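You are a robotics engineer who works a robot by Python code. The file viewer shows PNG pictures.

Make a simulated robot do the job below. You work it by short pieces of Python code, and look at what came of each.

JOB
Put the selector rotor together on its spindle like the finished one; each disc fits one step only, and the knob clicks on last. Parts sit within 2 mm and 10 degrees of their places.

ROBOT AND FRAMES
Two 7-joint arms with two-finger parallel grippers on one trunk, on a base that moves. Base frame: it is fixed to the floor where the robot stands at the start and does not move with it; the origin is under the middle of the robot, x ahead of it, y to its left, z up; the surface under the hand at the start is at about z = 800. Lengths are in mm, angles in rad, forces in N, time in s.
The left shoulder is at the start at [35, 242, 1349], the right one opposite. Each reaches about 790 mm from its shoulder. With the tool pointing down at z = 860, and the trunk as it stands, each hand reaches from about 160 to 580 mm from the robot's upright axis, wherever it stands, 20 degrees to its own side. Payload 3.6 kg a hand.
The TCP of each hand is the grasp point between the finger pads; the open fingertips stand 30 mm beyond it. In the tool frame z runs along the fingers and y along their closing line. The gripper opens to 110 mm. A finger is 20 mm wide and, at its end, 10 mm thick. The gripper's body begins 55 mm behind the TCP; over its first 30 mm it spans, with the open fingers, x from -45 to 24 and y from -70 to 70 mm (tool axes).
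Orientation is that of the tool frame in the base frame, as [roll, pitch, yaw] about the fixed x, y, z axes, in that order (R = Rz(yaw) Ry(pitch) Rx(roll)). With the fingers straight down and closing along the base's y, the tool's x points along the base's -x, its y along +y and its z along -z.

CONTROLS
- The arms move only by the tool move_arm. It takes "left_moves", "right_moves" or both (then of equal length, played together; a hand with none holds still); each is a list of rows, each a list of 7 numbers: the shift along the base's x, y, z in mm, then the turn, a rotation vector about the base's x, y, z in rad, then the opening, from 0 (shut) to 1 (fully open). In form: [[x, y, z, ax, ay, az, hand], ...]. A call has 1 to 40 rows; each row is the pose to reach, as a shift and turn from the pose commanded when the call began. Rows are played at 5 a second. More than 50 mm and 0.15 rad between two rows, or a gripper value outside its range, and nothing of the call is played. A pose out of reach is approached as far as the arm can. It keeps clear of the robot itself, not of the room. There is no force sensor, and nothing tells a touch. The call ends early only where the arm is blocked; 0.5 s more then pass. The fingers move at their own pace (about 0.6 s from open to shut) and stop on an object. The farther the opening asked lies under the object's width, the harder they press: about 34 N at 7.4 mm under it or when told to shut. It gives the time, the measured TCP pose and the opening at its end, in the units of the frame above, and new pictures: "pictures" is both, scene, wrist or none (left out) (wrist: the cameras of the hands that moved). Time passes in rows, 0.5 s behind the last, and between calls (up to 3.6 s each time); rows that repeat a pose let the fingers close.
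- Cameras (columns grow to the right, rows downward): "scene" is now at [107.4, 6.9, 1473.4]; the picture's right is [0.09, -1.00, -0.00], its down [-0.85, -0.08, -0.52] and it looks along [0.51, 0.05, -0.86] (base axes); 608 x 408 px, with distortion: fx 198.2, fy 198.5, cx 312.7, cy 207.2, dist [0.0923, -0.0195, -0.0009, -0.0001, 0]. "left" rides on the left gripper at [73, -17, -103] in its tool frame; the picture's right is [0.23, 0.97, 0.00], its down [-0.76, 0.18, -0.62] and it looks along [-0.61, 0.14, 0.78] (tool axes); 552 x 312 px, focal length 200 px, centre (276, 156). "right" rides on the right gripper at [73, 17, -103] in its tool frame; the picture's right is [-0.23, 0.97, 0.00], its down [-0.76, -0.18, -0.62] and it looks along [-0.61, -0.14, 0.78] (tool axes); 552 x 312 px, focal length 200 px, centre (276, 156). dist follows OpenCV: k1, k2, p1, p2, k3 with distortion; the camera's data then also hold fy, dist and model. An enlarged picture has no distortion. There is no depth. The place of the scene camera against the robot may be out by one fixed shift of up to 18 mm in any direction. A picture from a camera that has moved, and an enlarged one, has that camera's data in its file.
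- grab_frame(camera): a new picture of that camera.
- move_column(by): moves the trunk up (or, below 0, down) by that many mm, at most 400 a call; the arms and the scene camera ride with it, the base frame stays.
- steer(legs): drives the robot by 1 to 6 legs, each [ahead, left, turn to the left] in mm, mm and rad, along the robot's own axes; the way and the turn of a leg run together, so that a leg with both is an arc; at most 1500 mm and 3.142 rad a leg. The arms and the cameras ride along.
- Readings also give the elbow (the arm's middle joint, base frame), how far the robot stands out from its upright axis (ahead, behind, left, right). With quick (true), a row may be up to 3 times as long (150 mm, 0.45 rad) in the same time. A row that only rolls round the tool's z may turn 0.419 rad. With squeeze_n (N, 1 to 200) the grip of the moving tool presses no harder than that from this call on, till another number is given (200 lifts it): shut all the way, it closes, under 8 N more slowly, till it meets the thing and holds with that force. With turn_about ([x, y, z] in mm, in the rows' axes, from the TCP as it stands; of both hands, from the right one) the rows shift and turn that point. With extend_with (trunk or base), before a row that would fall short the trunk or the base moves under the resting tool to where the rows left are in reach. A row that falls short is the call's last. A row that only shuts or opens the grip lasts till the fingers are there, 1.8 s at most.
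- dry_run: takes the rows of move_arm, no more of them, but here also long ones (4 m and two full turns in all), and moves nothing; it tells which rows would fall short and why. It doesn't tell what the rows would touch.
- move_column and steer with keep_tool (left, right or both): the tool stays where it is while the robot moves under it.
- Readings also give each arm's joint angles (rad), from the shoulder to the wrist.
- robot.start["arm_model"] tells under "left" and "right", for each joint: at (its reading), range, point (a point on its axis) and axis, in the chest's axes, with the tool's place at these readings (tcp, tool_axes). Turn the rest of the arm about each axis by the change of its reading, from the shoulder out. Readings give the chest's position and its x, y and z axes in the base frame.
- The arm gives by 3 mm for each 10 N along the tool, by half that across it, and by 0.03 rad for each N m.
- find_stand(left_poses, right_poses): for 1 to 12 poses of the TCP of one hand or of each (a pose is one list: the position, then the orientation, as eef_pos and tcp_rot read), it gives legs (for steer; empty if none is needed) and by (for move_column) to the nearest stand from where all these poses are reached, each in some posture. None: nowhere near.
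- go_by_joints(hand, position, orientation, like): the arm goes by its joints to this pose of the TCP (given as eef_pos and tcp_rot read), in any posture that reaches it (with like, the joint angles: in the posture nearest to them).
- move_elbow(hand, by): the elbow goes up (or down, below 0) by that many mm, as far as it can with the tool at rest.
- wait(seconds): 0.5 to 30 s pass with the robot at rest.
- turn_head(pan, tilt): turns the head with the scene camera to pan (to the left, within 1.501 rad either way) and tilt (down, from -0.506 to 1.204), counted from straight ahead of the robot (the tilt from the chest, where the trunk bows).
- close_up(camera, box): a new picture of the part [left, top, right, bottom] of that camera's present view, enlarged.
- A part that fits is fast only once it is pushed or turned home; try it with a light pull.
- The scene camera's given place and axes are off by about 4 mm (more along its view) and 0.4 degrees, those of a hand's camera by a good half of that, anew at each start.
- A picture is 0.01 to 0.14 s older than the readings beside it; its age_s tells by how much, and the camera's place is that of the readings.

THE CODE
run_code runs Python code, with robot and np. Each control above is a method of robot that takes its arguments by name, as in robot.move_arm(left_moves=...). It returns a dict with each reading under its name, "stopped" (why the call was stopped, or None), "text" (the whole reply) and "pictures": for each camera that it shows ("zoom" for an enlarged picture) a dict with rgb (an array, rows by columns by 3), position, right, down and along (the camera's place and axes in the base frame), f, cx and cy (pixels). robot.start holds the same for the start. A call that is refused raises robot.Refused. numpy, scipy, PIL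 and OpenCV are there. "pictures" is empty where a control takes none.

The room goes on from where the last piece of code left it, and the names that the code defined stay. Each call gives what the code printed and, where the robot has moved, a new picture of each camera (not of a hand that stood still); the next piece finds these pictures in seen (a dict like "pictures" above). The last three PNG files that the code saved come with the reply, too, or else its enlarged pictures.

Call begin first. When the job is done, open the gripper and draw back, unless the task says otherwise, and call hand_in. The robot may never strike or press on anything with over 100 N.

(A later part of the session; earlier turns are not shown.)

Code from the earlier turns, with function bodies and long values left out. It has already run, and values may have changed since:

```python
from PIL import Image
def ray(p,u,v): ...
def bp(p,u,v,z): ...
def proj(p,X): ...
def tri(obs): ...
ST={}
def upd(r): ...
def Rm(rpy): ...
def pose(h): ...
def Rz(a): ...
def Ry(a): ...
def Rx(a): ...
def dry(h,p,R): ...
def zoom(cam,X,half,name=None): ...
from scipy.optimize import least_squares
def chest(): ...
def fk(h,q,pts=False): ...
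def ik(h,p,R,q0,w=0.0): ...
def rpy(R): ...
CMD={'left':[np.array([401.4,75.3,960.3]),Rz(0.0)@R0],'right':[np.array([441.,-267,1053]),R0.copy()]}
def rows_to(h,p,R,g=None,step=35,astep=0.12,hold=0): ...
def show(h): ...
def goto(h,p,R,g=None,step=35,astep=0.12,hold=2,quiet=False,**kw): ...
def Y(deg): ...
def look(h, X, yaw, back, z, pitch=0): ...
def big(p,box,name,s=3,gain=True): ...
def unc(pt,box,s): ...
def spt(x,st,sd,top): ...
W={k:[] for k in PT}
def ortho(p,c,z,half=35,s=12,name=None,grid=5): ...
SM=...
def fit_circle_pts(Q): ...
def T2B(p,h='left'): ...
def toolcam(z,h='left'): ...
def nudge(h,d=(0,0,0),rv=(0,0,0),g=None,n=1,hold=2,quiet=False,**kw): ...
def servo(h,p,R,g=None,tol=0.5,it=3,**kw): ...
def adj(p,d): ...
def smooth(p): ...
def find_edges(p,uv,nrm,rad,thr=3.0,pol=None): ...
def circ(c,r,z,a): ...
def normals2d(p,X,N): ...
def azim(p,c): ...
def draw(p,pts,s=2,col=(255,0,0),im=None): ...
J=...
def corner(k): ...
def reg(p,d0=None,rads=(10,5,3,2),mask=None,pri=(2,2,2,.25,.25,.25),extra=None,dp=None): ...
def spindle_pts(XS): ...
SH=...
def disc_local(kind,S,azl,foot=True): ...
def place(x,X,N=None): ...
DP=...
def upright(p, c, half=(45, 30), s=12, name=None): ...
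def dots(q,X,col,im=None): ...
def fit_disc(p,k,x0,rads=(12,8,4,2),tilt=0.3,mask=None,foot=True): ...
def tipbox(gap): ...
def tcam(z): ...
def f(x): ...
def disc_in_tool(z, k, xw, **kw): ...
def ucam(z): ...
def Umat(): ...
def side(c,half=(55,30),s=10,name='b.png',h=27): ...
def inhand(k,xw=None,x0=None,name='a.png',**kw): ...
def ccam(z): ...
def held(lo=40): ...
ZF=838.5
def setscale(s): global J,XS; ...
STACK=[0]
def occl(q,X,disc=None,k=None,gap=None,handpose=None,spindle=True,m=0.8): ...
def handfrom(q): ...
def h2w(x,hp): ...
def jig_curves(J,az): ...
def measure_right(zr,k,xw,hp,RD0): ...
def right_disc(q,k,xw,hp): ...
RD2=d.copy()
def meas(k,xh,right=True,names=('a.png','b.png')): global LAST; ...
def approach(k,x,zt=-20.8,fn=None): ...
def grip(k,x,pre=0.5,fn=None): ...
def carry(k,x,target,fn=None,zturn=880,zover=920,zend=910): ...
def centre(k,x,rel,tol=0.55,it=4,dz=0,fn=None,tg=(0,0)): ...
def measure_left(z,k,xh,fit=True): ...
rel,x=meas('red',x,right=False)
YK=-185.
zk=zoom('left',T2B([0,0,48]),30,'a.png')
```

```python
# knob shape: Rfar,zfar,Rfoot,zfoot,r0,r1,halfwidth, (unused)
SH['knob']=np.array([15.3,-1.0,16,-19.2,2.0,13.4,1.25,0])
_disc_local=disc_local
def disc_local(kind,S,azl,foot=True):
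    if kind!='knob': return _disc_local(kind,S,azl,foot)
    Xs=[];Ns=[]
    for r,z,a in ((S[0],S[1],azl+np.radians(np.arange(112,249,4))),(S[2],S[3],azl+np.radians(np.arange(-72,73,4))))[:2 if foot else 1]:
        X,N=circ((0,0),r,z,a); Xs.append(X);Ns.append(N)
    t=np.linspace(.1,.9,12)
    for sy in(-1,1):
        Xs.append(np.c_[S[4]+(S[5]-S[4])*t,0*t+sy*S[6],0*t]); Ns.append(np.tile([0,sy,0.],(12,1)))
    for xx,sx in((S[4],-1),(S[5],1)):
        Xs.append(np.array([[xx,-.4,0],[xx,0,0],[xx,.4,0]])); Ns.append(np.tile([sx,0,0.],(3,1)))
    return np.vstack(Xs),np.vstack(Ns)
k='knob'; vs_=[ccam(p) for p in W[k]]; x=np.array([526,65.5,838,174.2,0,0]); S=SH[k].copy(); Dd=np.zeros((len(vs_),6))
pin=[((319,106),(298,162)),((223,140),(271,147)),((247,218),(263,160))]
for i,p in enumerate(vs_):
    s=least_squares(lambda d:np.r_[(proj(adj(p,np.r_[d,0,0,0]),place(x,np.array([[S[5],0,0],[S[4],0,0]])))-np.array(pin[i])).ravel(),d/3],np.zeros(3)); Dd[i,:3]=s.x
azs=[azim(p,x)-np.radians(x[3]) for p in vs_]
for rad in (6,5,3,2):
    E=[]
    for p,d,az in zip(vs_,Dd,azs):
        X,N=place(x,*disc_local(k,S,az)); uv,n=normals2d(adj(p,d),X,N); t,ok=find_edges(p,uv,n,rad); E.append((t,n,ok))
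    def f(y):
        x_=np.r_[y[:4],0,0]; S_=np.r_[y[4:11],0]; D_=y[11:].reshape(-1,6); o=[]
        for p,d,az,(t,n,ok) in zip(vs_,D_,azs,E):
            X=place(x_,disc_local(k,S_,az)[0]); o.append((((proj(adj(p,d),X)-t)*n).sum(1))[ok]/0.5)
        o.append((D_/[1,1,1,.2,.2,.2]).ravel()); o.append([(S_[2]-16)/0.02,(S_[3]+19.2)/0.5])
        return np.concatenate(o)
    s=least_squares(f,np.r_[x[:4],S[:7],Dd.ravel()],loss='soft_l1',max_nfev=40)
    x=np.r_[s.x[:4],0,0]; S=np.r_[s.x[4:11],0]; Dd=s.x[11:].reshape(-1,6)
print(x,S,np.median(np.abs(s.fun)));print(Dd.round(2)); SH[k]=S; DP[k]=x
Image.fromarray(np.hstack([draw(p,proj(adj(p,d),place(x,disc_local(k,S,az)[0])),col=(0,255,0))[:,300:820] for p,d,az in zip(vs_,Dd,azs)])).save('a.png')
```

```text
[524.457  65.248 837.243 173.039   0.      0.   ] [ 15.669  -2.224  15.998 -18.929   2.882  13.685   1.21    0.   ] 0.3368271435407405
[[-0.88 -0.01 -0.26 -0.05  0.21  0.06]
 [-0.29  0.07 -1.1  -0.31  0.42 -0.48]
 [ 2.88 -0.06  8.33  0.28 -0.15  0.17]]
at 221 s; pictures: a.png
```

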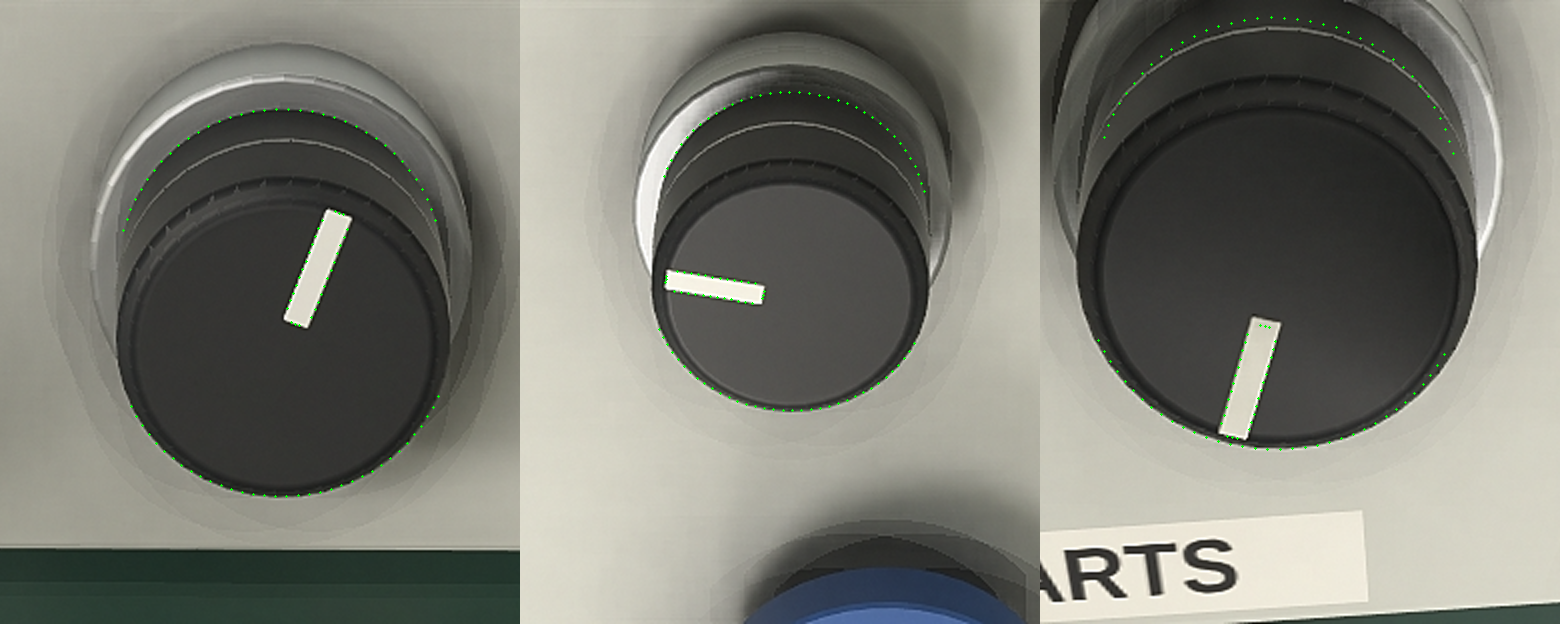

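```python
W['knob'][2]=zoom('left',T2B([0,0,55]),36)
def disc_local(kind,S,azl,foot=True):
    if kind!='knob': return _disc_local(kind,S,azl,foot)
    Xs=[];Ns=[]
    for r,z,a in ((S[0],S[1],azl+np.radians(np.arange(92,269,4))),(S[2],S[3],azl+np.radians(np.arange(-76,77,4))))[:2 if foot else 1]:
        X,N=circ((0,0),r,z,a); Xs.append(X);Ns.append(N)
    t=np.linspace(.1,.9,12)
    for sy in(-1,1):
        Xs.append(np.c_[S[4]+(S[5]-S[4])*t,0*t+sy*S[6],0*t]); Ns.append(np.tile([0,sy,0.],(12,1)))
    for xx,sx in((S[4],-1),(S[5],1)):
        Xs.append(np.array([[xx,-.4,0],[xx,0,0],[xx,.4,0]])); Ns.append(np.tile([sx,0,0.],(3,1)))
    return np.vstack(Xs),np.vstack(Ns)
vs_=[ccam(p) for p in W[k]]
Dd[2]=0; x[3]=174
xk,e,uv=fit_disc(vs_[2],'knob',np.r_[525.5,65,837,174,0,0],rads=(14,10,6,3)); print(xk,e); Dd[2,:3]=x[:3]-xk[:3]
azs=[azim(p,x)-np.radians(x[3]) for p in vs_]
for rad in (6,5,3,2):
    E=[]
    for p,d,az in zip(vs_,Dd,azs):
        X,N=place(x,*disc_local(k,S,az)); uv,n=normals2d(adj(p,d),X,N); t,ok=find_edges(p,uv,n,rad); E.append((t,n,ok))
    s=least_squares(f,np.r_[x[:4],S[:7],Dd.ravel()],loss='soft_l1',max_nfev=40)
    x=np.r_[s.x[:4],0,0]; S=np.r_[s.x[4:11],0]; Dd=s.x[11:].reshape(-1,6)
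print(x,S,np.median(np.abs(s.fun)));print(Dd.round(2)); SH[k]=S; DP[k]=x
Image.fromarray(np.hstack([draw(p,proj(adj(p,d),place(x,disc_local(k,S,az)[0])),col=(0,255,0))[:,300:820] for p,d,az in zip(vs_,Dd,azs)])).save('a.png')
```

```text
[526.167  65.229 837.88  173.106   0.084  -1.234] 0.21580272610554577
[526.354  65.175 837.85  173.092   0.      0.   ] [ 15.472  -1.928  16.001 -19.295   3.038  13.831   1.184   0.   ] 0.20807825632288
[[ 0.18  0.26  0.26 -0.15  0.01  0.04]
 [-0.18 -0.26  0.   -0.17  0.11 -0.07]
 [-0.01 -0.   -0.26 -0.01  0.03  0.02]]
at 221 s; pictures: a.png
```

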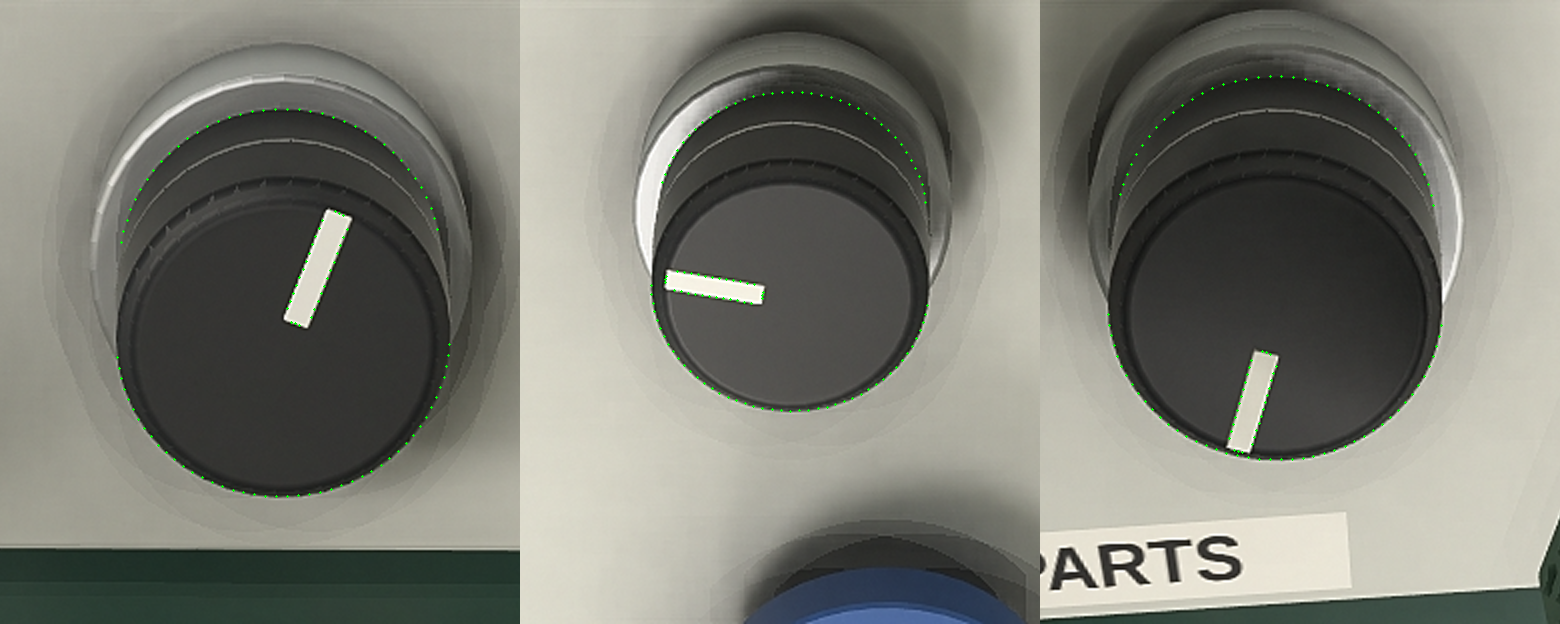

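```python
def inhand_k(k,x0,name='a.png',**kw):
    z=zoom('left',T2B([0,0,-x0[2]+8]),38)
    x,e,uv=fit_disc(ucam(z),k,x0,**kw)
    print(k,'in hand frame',x.round(2),round(e,2))
    if name: Image.fromarray(draw(z,uv,col=(0,255,0))).save(name)
    return x
x,e,uv=disc_in_tool(W['knob'][2],'knob',DP['knob']); x[3]=(x[3]+180)%360-180; print(x,e)
x=approach('knob',x,zt=-14.7,fn=inhand_k)
x=grip('knob',x,pre=0.34,fn=inhand_k)
nudge('left',[0,0,12],n=4); held(20)
x=inhand_k('knob',x0=x,tilt=2,rads=(6,3,2))
```

```text
[ -2.726  -1.947 -45.522  -2.189  -0.099   0.198] 0.09546828211942252
left pos [527.8  65.2 859.1] err [-1.1 -1.5 -1.1] rot err [-0.06  0.35  0.19] gap 49.8 J [1.1, 0.559, -1.206, 1.367, 1.663, -1.819, -1.918] elb [299.5, 238.7, 1082.2] chest [42.5, -145.0, 1229.3] stopped None
knob in hand frame [ -0.03  -0.75 -20.77  -2.23  -0.04   0.28] 0.1
knob in hand frame [ -0.31   0.1  -14.36  -2.26  -0.03   0.27] 0.1
left pos [528.2  66.6 853.1] err [-0.8 -0.8 -1. ] rot err [0.01 0.52 0.24] gap 31.2 J [1.089, 0.552, -1.206, 1.349, 1.651, -1.805, -1.936] elb [297.4, 239.5, 1078.1] chest [42.5, -145.0, 1229.3] stopped None
knob in hand frame [ -0.19   0.03 -14.13  -2.33  -0.3    0.56] 0.14
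left pos [527.3  65.3 865.6] err [-1.7 -2.1 -0.5] rot err [0.01 0.52 0.24] gap 31.2 J [1.112, 0.565, -1.204, 1.379, 1.686, -1.838, -1.906] elb [298.2, 240.2, 1086.5] chest [42.4, -145.0, 1229.3] stopped None
knob in hand frame [ -0.19   0.01 -14.14  -2.32  -0.2    0.46] 0.14
at 229 s; pictures: scene, left, a.png
```

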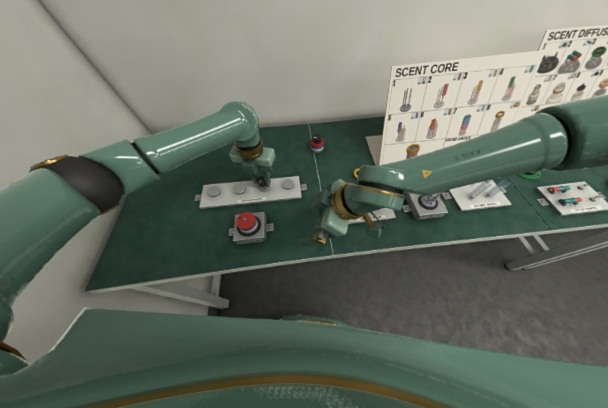

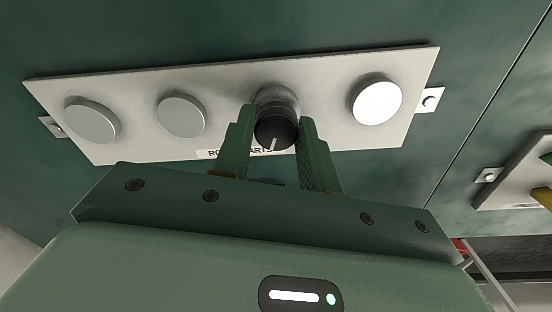

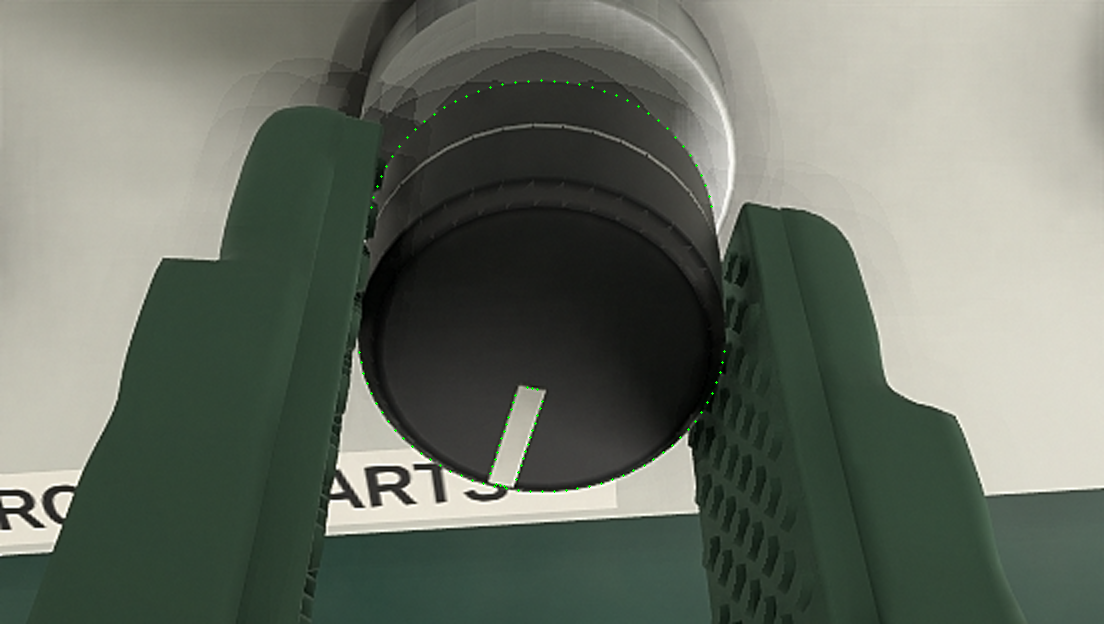

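```python
def measure_left(z,k,xh,fit=True):
    if fit: xh,e1,uvd=fit_disc(ucam(z),k,xh,rads=(4,3,2),tilt=1,foot=(k=='knob'))
    else: uvd=np.zeros((0,2)); e1=0
    zc=ccam(z); gap=ST['left_finger_gap']
    def mask(q,X,uv):
        hp=handfrom(q); return occl(q,X,h2w(xh,hp),k,gap,hp,m=1.3)
    d,e,n,t=reg(zc,rads=(14,8,4,2),mask=mask,pri=(3,3,3,.3,.3,.3))
    q=adj(zc,d); hp=handfrom(q); xw=h2w(xh,hp)
    im=draw(z,uvd,col=(0,255,0)); im=draw(z,t,im=im)
    return xw,xh,hp,q,im,(d,e,n,e1)
def meas(k,xh,right=True,names=('a.png','b.png')):
    global LAST
    zl=zoom('left',T2B([0,0,48]),60)
    xw,xh,hp,ql,iml,inf=measure_left(zl,k,xh)
    rel=xw-[J[0],J[1],ZF,0,0,0]; rel[3]=(rel[3]+180)%360-180
    foot=place(xw,np.array([[0,0,SH['knob'][3]]]))[0]-[J[0],J[1],ZF]
    print(k,'hand',xh.round(2),'| L',rel.round(2),'foot',foot.round(2),'fit',round(inf[1],2),inf[2],round(inf[3],2))
    Image.fromarray(iml).save(names[0]); LAST=dict(zl=zl,ql=ql,xw=xw,hp=hp)
    if right:
        zr=zoom('right',[373,70,862],30)
        qr_,d,e,n,t=measure_right(zr,k,xw,hp,RD2)
        y,uv,a=right_disc(qr_,k,xw,hp); print('      R',(y-[J[0],J[1],ZF,0,0,0]).round(2),round(e,2),n)
        upright(qr_,[J[0],J[1],ZF+30],(40,32),14,names[1]); LAST['qr']=qr_
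    rel[:2]=foot[:2]
    return rel,xh
x=carry('knob',x,-77.8,fn=lambda k,x0,**kw:inhand_k(k,x0,rads=(6,3,2),**kw),zturn=885,zover=924,zend=913)
rel,x=meas('knob',x)
```

```text
turn -184.99999999999997 -75.47996032090883
knob in hand frame [ -0.08  -0.01 -14.27  -2.56   0.09   0.47] 0.1
left pos [372.7  71.  913.2] err [-2.1 -0.9  0.2] rot err [-0.25 -0.15  0.22] gap 31.2 J [1.152, 0.941, -1.396, 2.149, 1.752, -1.824, 0.452] elb [242.7, 327.8, 1125.6] chest [42.4, -144.9, 1229.3] stopped None
knob hand [  0.1    0.02 -14.67  -2.71   0.03   1.01] | L [ -1.23  -0.67  60.97 -77.96  -0.19   0.41] foot [-1.37 -0.74 41.68] fit 0.08 88 0.16
      R [ -1.62  -0.55  61.32 -76.88   2.38  -0.54] 0.07 94
at 247 s; pictures: scene, left, a.png, b.png
```

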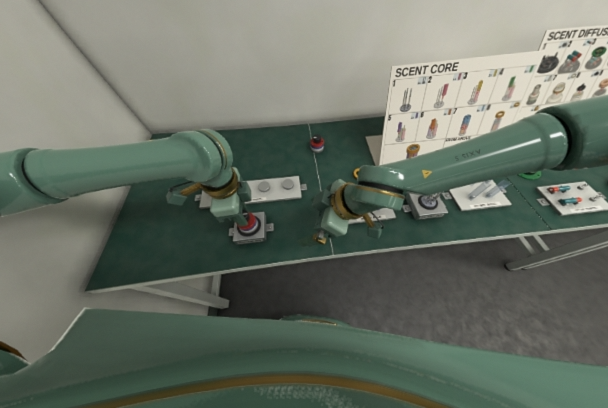

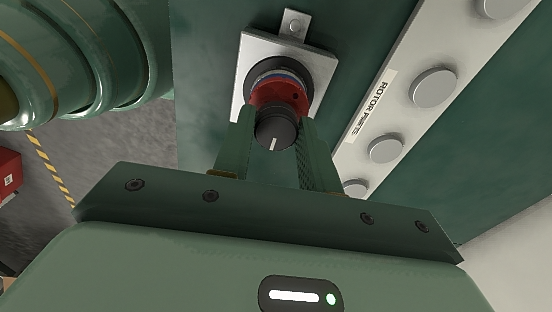

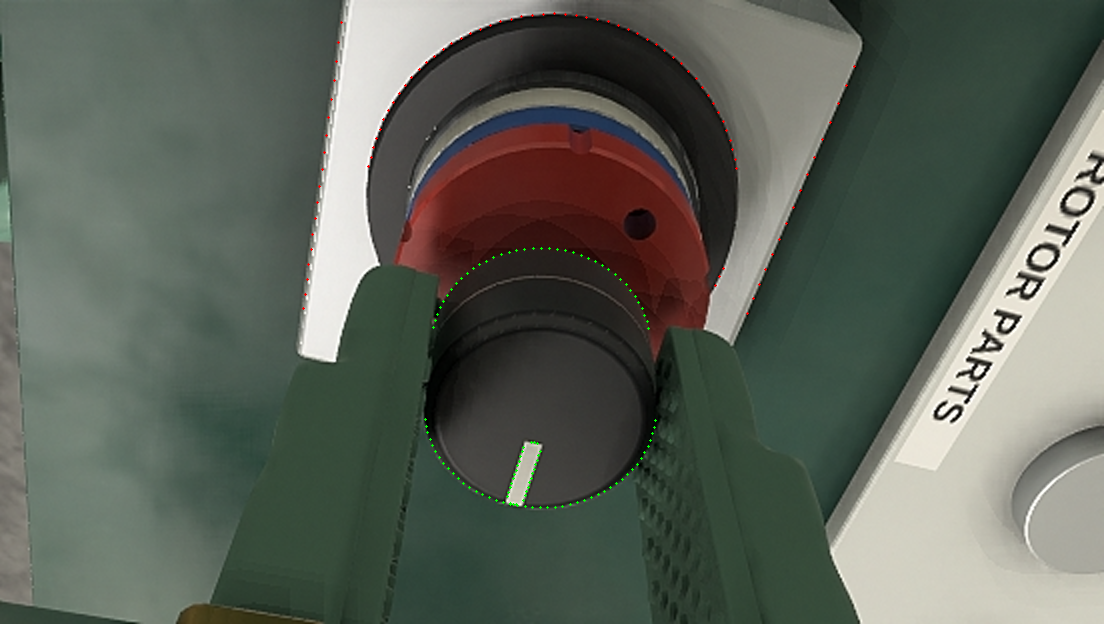

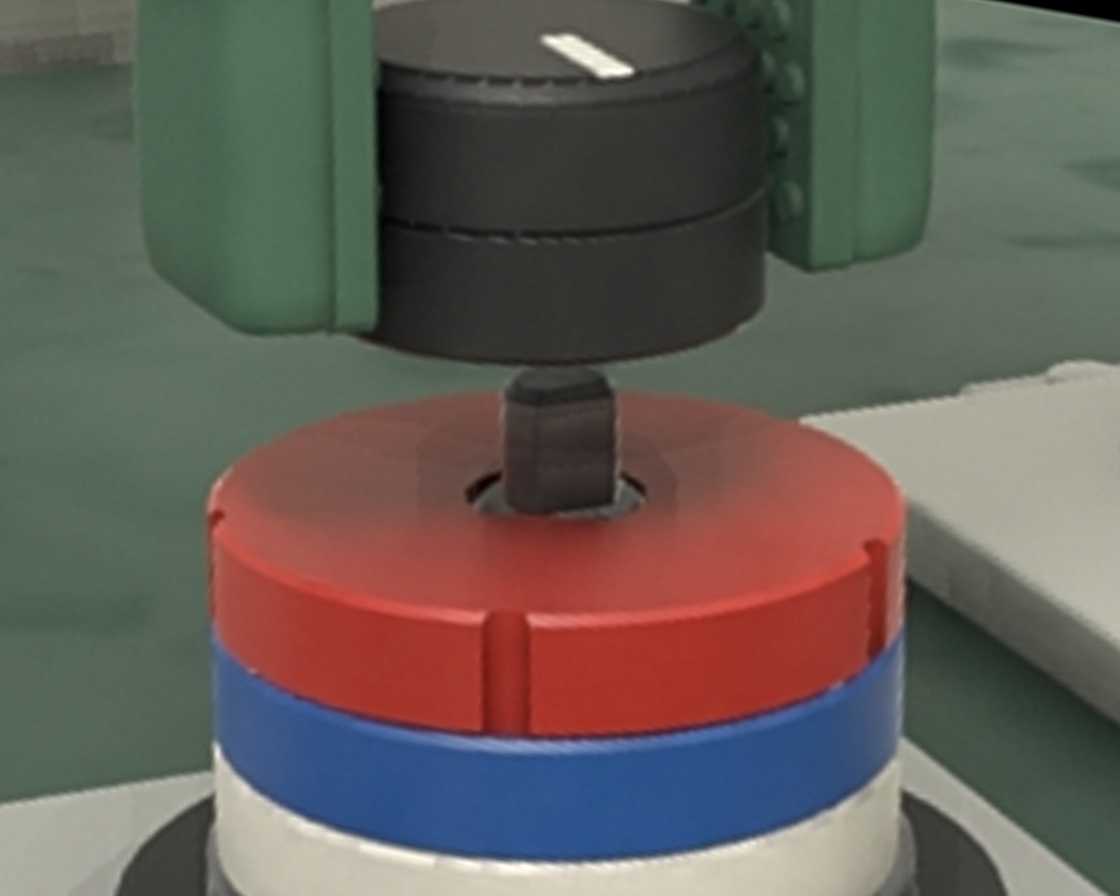

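```python
nudge('left',[1.3,0.6,-3.5],n=3); held(20)
rel,x=meas('knob',x,right=False)
rel,x=centre('knob',x,rel,tol=0.45)
rel,x=meas('knob',x)
```

```text
left pos [373.3  72.9 908.7] err [-2.8  0.4 -0.8] rot err [-0.25 -0.15  0.1 ] gap 31.2 J [1.145, 0.937, -1.396, 2.14, 1.742, -1.817, 0.442] elb [239.0, 331.5, 1127.9] chest [42.4, -145.0, 1229.3] stopped None
knob hand [  0.13  -0.01 -14.67  -2.57   0.06   1.1 ] | L [  0.07  -0.19  57.64 -77.89  -0.33   0.38] foot [-0.06 -0.3  38.35] fit 0.07 87 0.15
knob hand [  0.12  -0.01 -14.65  -2.58   0.04   1.07] | L [  0.07  -0.19  57.66 -77.9   -0.36   0.4 ] foot [-0.07 -0.31 38.37] fit 0.07 87 0.14
      R [ -0.28  -0.1   57.85 -77.03   1.86  -0.84] 0.08 94
at 248 s; pictures: scene, left, a.png, b.png
```

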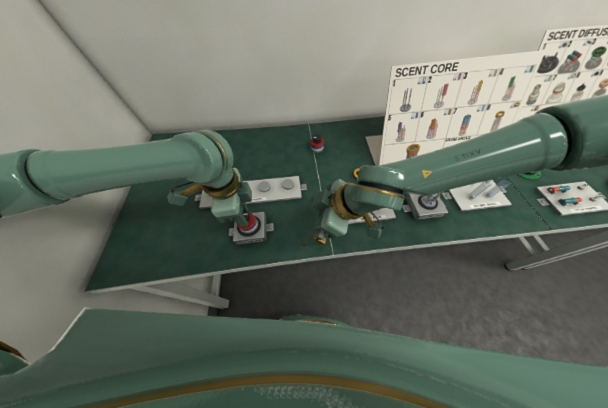

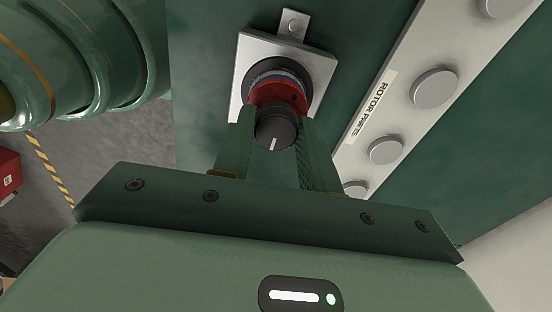

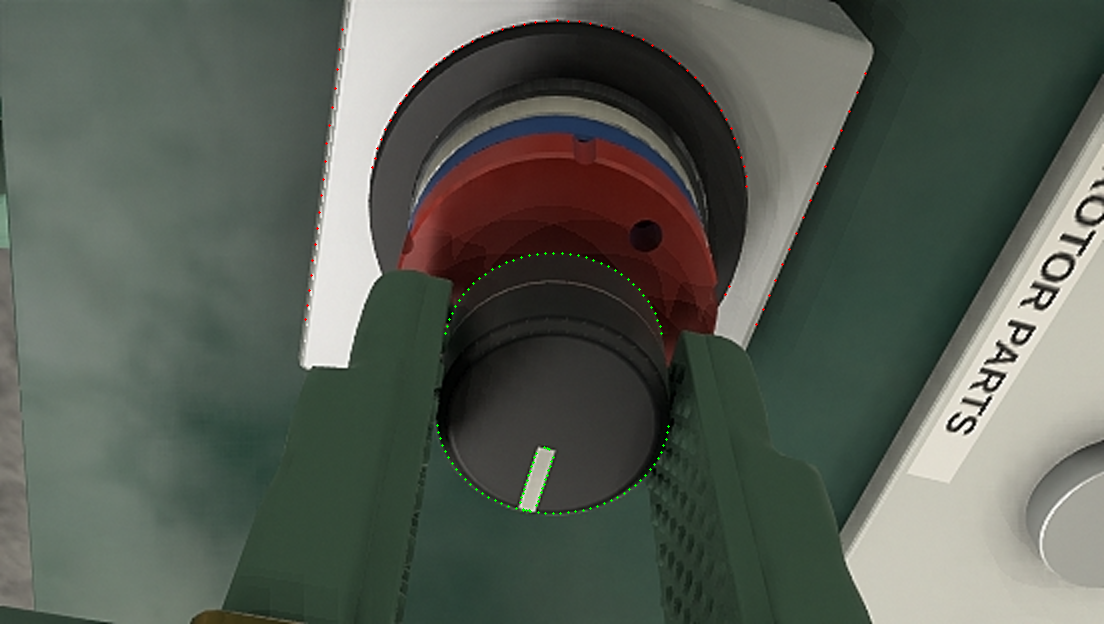

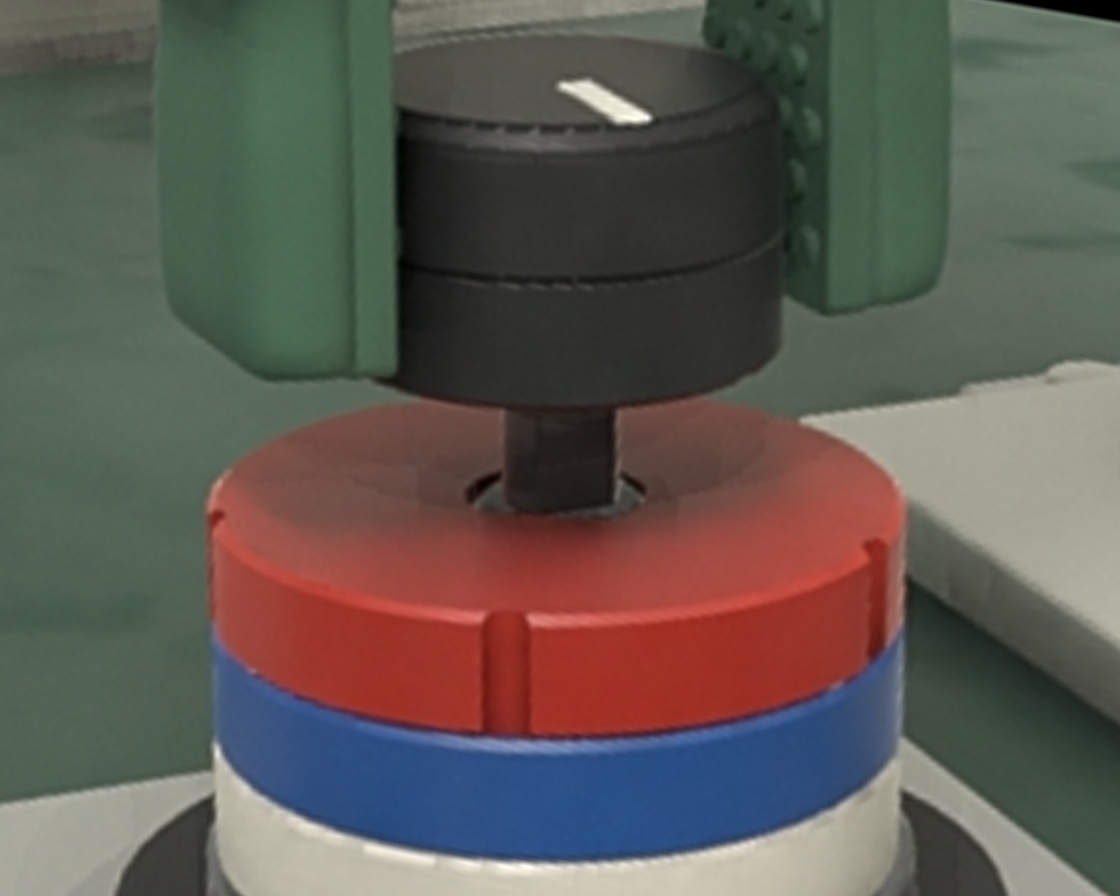

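```python
nudge('left',[0.1,0.15,-6.5],n=8); held(20)
rel,x=meas('knob',x)
```

```text
left pos [374.7  71.8 901.9] err [-1.5 -0.9 -1.1] rot err [-0.25 -0.15  0.1 ] gap 31.2 J [1.129, 0.934, -1.398, 2.126, 1.723, -1.803, 0.426] elb [241.2, 329.2, 1123.1] chest [42.3, -145.0, 1229.3] stopped None
knob hand [  0.07   0.04 -14.62  -2.96  -0.2    0.81] | L [  0.69   0.73  51.34 -78.36  -1.01   0.63] foot [ 0.48  0.39 32.05] fit 0.07 85 0.12
      R [  0.35   0.67  51.2  -75.89   1.99  -0.68] 0.08 94
at 250 s; pictures: scene, left, a.png, b.png
```

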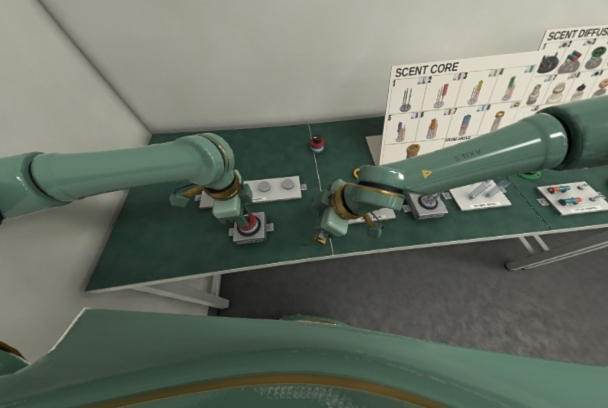

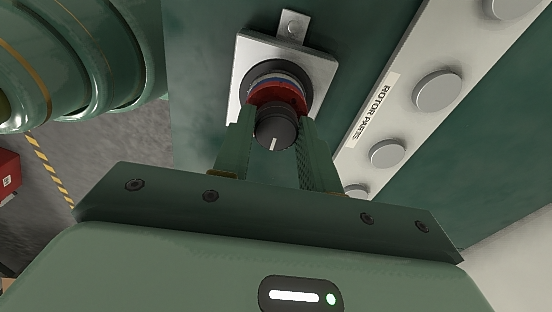

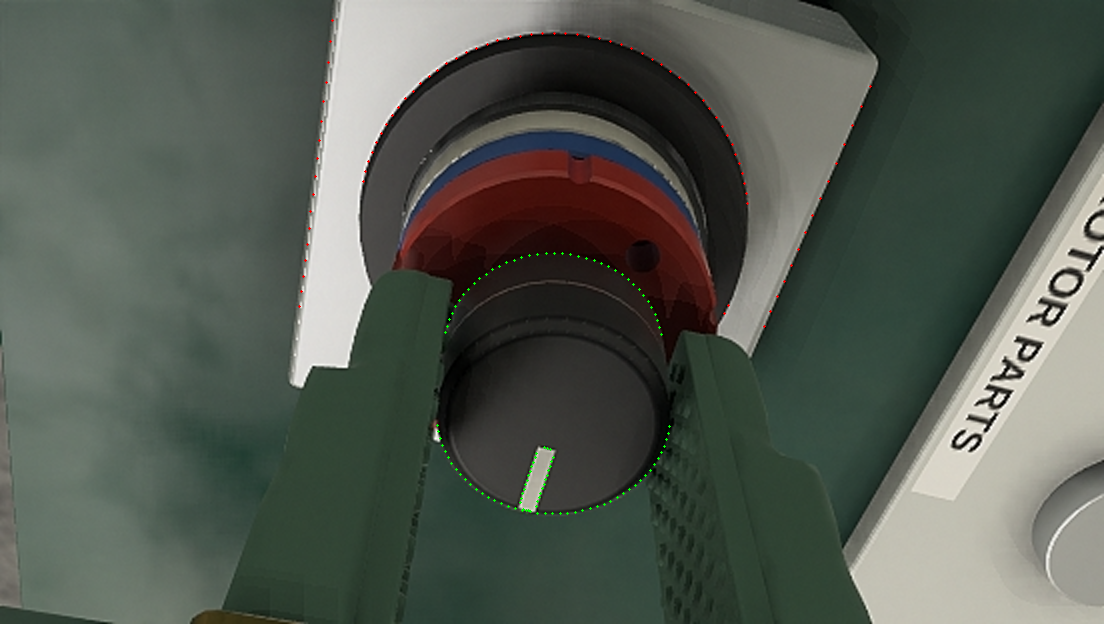

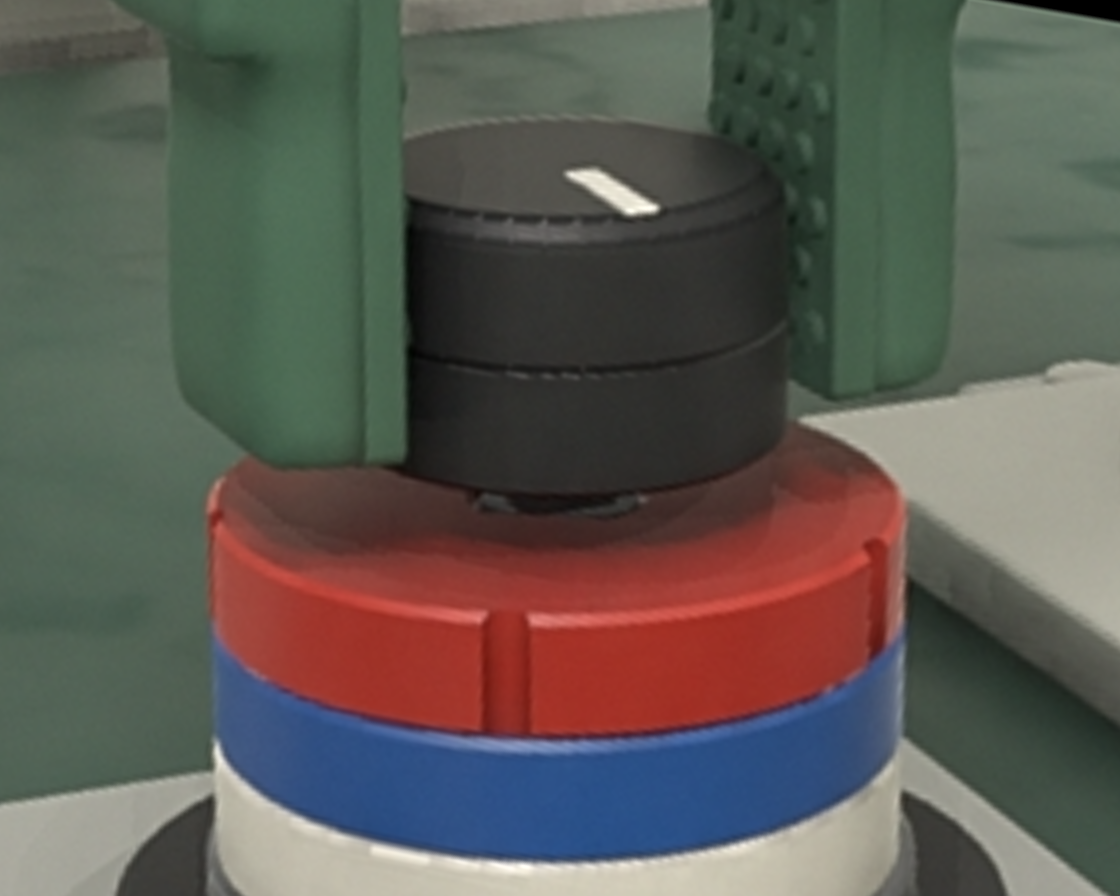

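```python
nudge('left',[-0.3,-0.4,-5.3],n=6); held(20)
rel,x=meas('knob',x)
```

```text
left pos [375.4  71.6 898.3] err [-0.5 -0.7  0.6] rot err [-0.05 -0.22  0.22] gap 31.2 J [1.122, 0.927, -1.401, 2.119, 1.707, -1.799, 0.428] elb [241.3, 325.5, 1122.2] chest [40.6, -146.2, 1231.8] stopped None
knob hand [  0.34   0.04 -14.92  -2.73   0.05   1.22] | L [  0.44  -0.35  46.48 -77.99   0.23   0.3 ] foot [ 0.33 -0.28 27.19] fit 0.07 84 0.15
      R [ -0.01  -0.18  47.03 -76.11   2.37  -0.73] 0.08 94
at 251 s; pictures: scene, left, a.png, b.png
```

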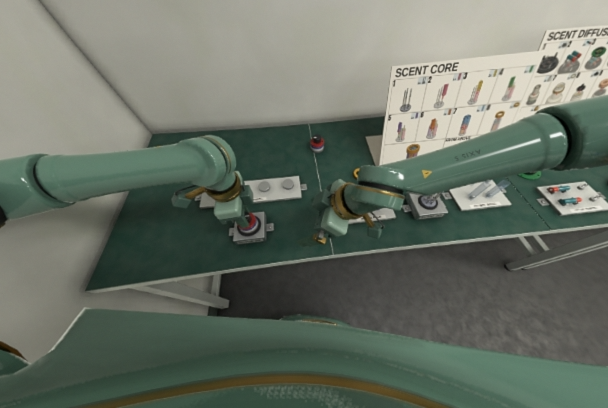

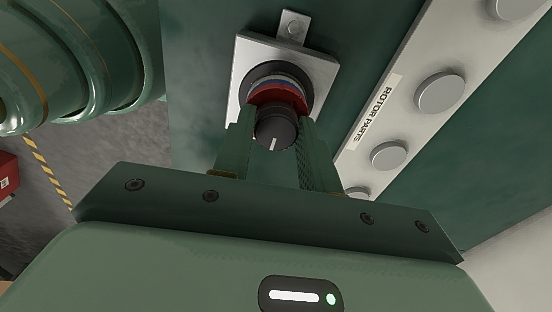

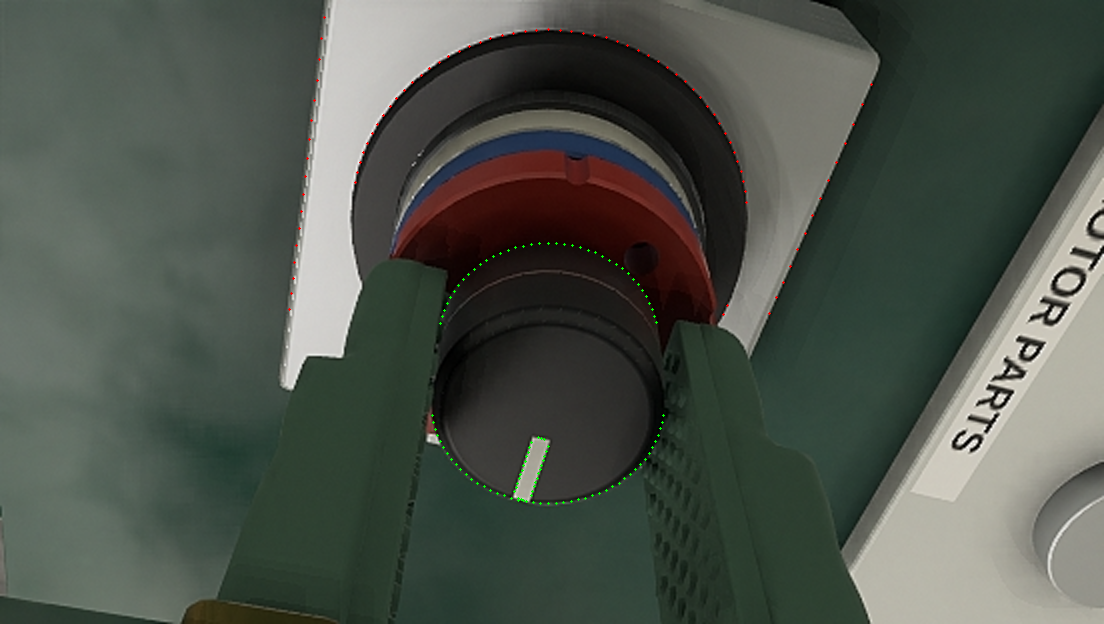

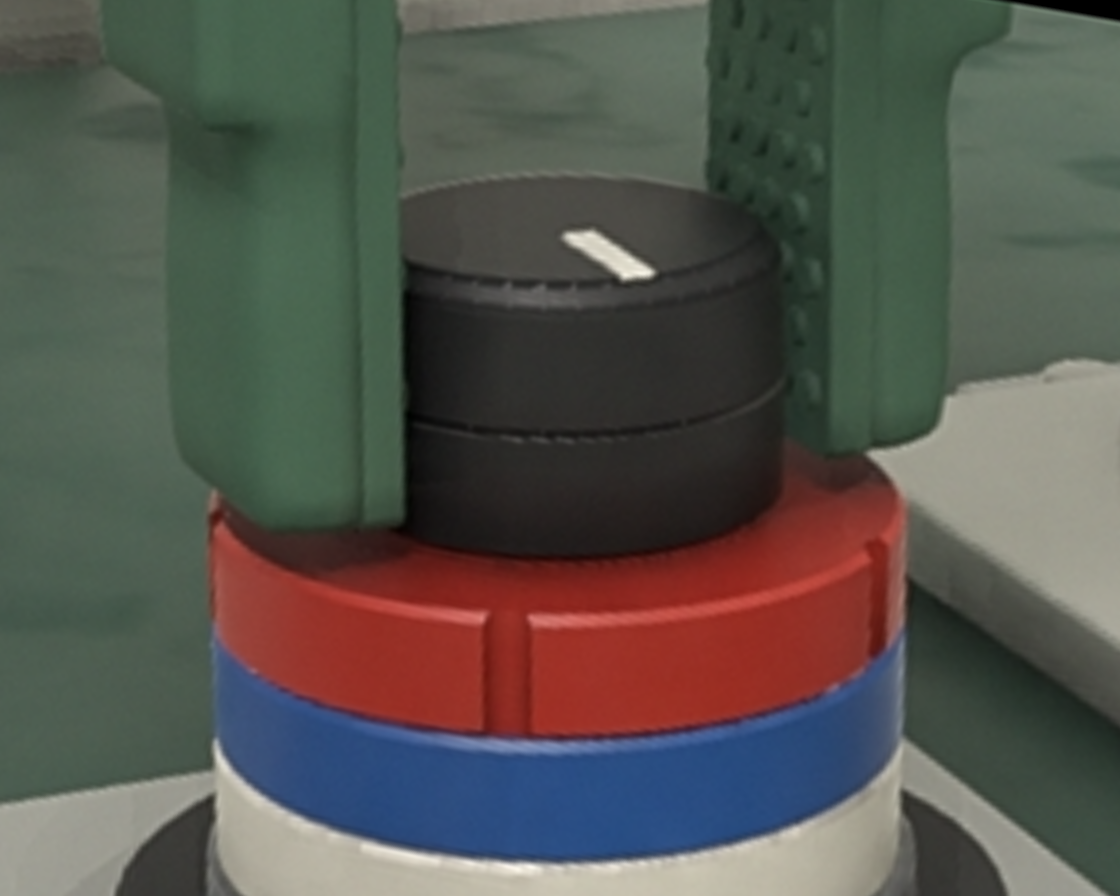

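```python
ZSEAT=CMD['left'][0][2]
nudge('left',[0,0,-5],n=6,hold=3); held(20)
rel,x=meas('knob',x)
```

```text
left pos [375.4  71.6 898.3] err [-0.5 -0.7  5.6] rot err [-0.19 -0.14  0.22] gap 31.2 J [1.119, 0.93, -1.4, 2.117, 1.705, -1.796, 0.419] elb [238.4, 328.7, 1119.5] chest [40.1, -146.7, 1231.8] stopped None
knob hand [  0.34   0.01 -14.84  -2.7    0.09   1.47] | L [  0.43  -0.18  46.65 -78.03   0.17   0.43] foot [ 0.29 -0.13 27.36] fit 0.08 84 0.16
      R [ -0.01  -0.05  46.98 -76.54   2.38  -0.86] 0.09 94
at 253 s; pictures: scene, a.png, b.png
```

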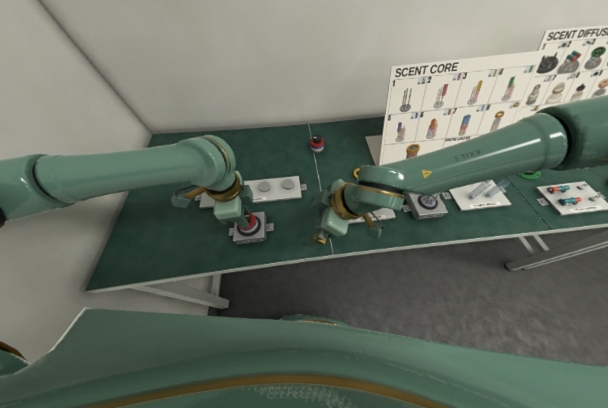

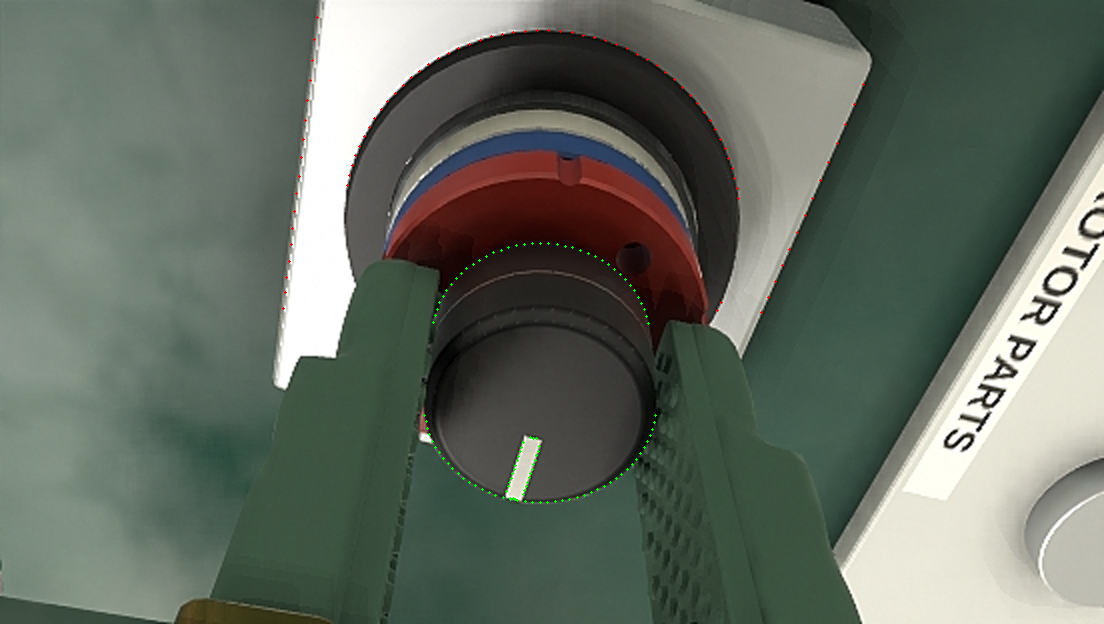

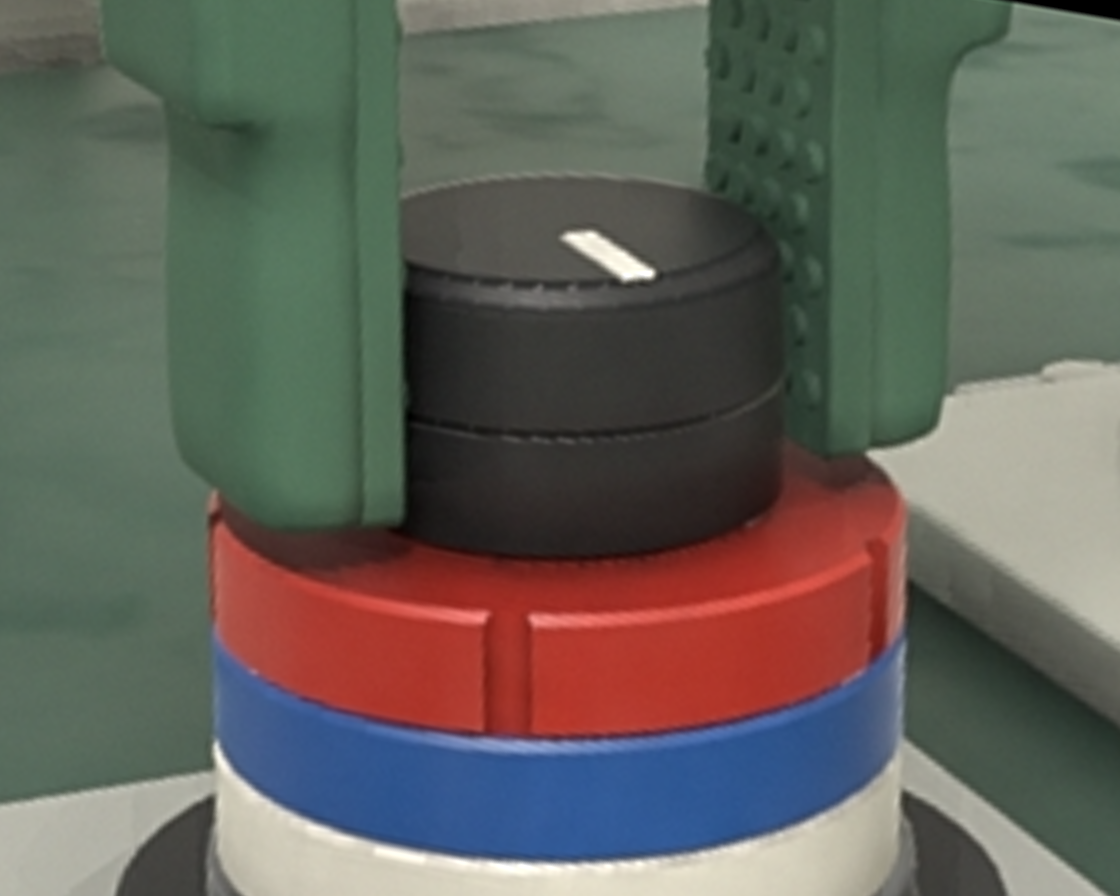

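```python
nudge('left',[0,0,5],n=3,quiet=False)
def stackfit(views,c0,th_r,th_k,dz0=19.5,name='a.png',rads=(10,6,4,2),D0=None,hp=None):
    y=np.r_[c0,th_r,th_k,dz0,0,0]; n_=len(views); D=np.zeros((n_,6)) if D0 is None else D0
    def model(y,az):
        xr=np.r_[y[:4],0,0]; xk=np.r_[y[0]+y[6],y[1]+y[7],y[2]+y[5],y[4],0,0]
        Lr,Nr=disc_local('red',SH['red'],az-np.radians(th_r)); 
        keep=np.hypot(Lr[:,0],Lr[:,1])>10; Lr,Nr=Lr[keep],Nr[keep]
        a=az-np.radians(th_r)+np.radians(np.arange(-64,65,4)); 
        Lk,Nk=disc_local('knob',SH['knob'],az-np.radians(th_k))
        A,NA=place(xr,Lr,Nr); B,NB=place(xk,Lk,Nk)
        return np.vstack([A,B]),np.vstack([NA,NB]),len(A),xk
    azs=[azim(p,y) for p in views]
    for rad in rads:
        E=[]
        for p,d,az in zip(views,D,azs):
            X,N,na,xk=model(y,az); q=adj(p,d); uv,n=normals2d(q,X,N); t,ok=find_edges(p,uv,n,rad)
            o=q['position']; dd=o-X[:na]; dd/=np.linalg.norm(dd,axis=1)[:,None]; Q=X[:na,None]+dd[:,None]*np.arange(1,80,.7)[None,:,None]
            ok[:na]&=~((np.hypot(Q[...,0]-xk[0],Q[...,1]-xk[1])<17)&(Q[...,2]<xk[2]+1)).any(1)
            if hp is not None: ok&=occl(q,X,None,None,ST['left_finger_gap'],hp,spindle=False)
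            E.append((t,n,ok))
        def f(v):
            o=[]; D_=v[8:].reshape(-1,6)
            for p,d,az,(t,n,ok) in zip(views,D_,azs,E): o.append((((proj(adj(p,d),model(v[:8],az)[0])-t)*n).sum(1))[ok]/0.5)
            o.append((D_/[3,3,3,.3,.3,.3]).ravel()); o.append(v[6:8]/0.15); return np.concatenate(o)
        s=least_squares(f,np.r_[y,D.ravel()],loss='soft_l1' if rad>5 else 'cauchy',max_nfev=40); y=s.x[:8]; D=s.x[8:].reshape(-1,6)
    print('red top',y[:3].round(2),'red flat',y[3].round(1),'pointer',y[4].round(1),'knob top above red',y[5].round(2),'ecc',y[6:].round(2),'res',np.median(np.abs(s.fun)).round(2))
    Image.fromarray(np.hstack([draw(p,proj(adj(p,d),model(y,az)[0])[E[i][2]],col=(0,255,0))[:,280:830] for i,(p,d,az) in enumerate(zip(views,D,azs))])).save(name)
    return y
sv=[ccam(p) for p in SM]
A,e=tri([(sv[0],310,197),(sv[1],286,195)]); c=A-13.8*np.array([np.cos(np.radians(120)),np.sin(np.radians(120)),0])-[0,0,19.5]; print(c)
ys=stackfit(sv,c,90,120)
```

```text
left pos [375.4  71.7 898.3] err [-0.5 -0.6  0.6] rot err [-0.29  0.01  0.16] gap 31.2 J [1.121, 0.93, -1.4, 2.121, 1.707, -1.794, 0.421] elb [238.4, 328.7, 1119.5] chest [40.9, -146.5, 1231.7] stopped None
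[742.507 -95.552 833.273]
red top [742.61 -94.02 830.52] red flat 91.2 pointer 122.5 knob top above red 20.11 ecc [ 0.03 -0.01] res 0.36
at 254 s; pictures: scene, a.png
```

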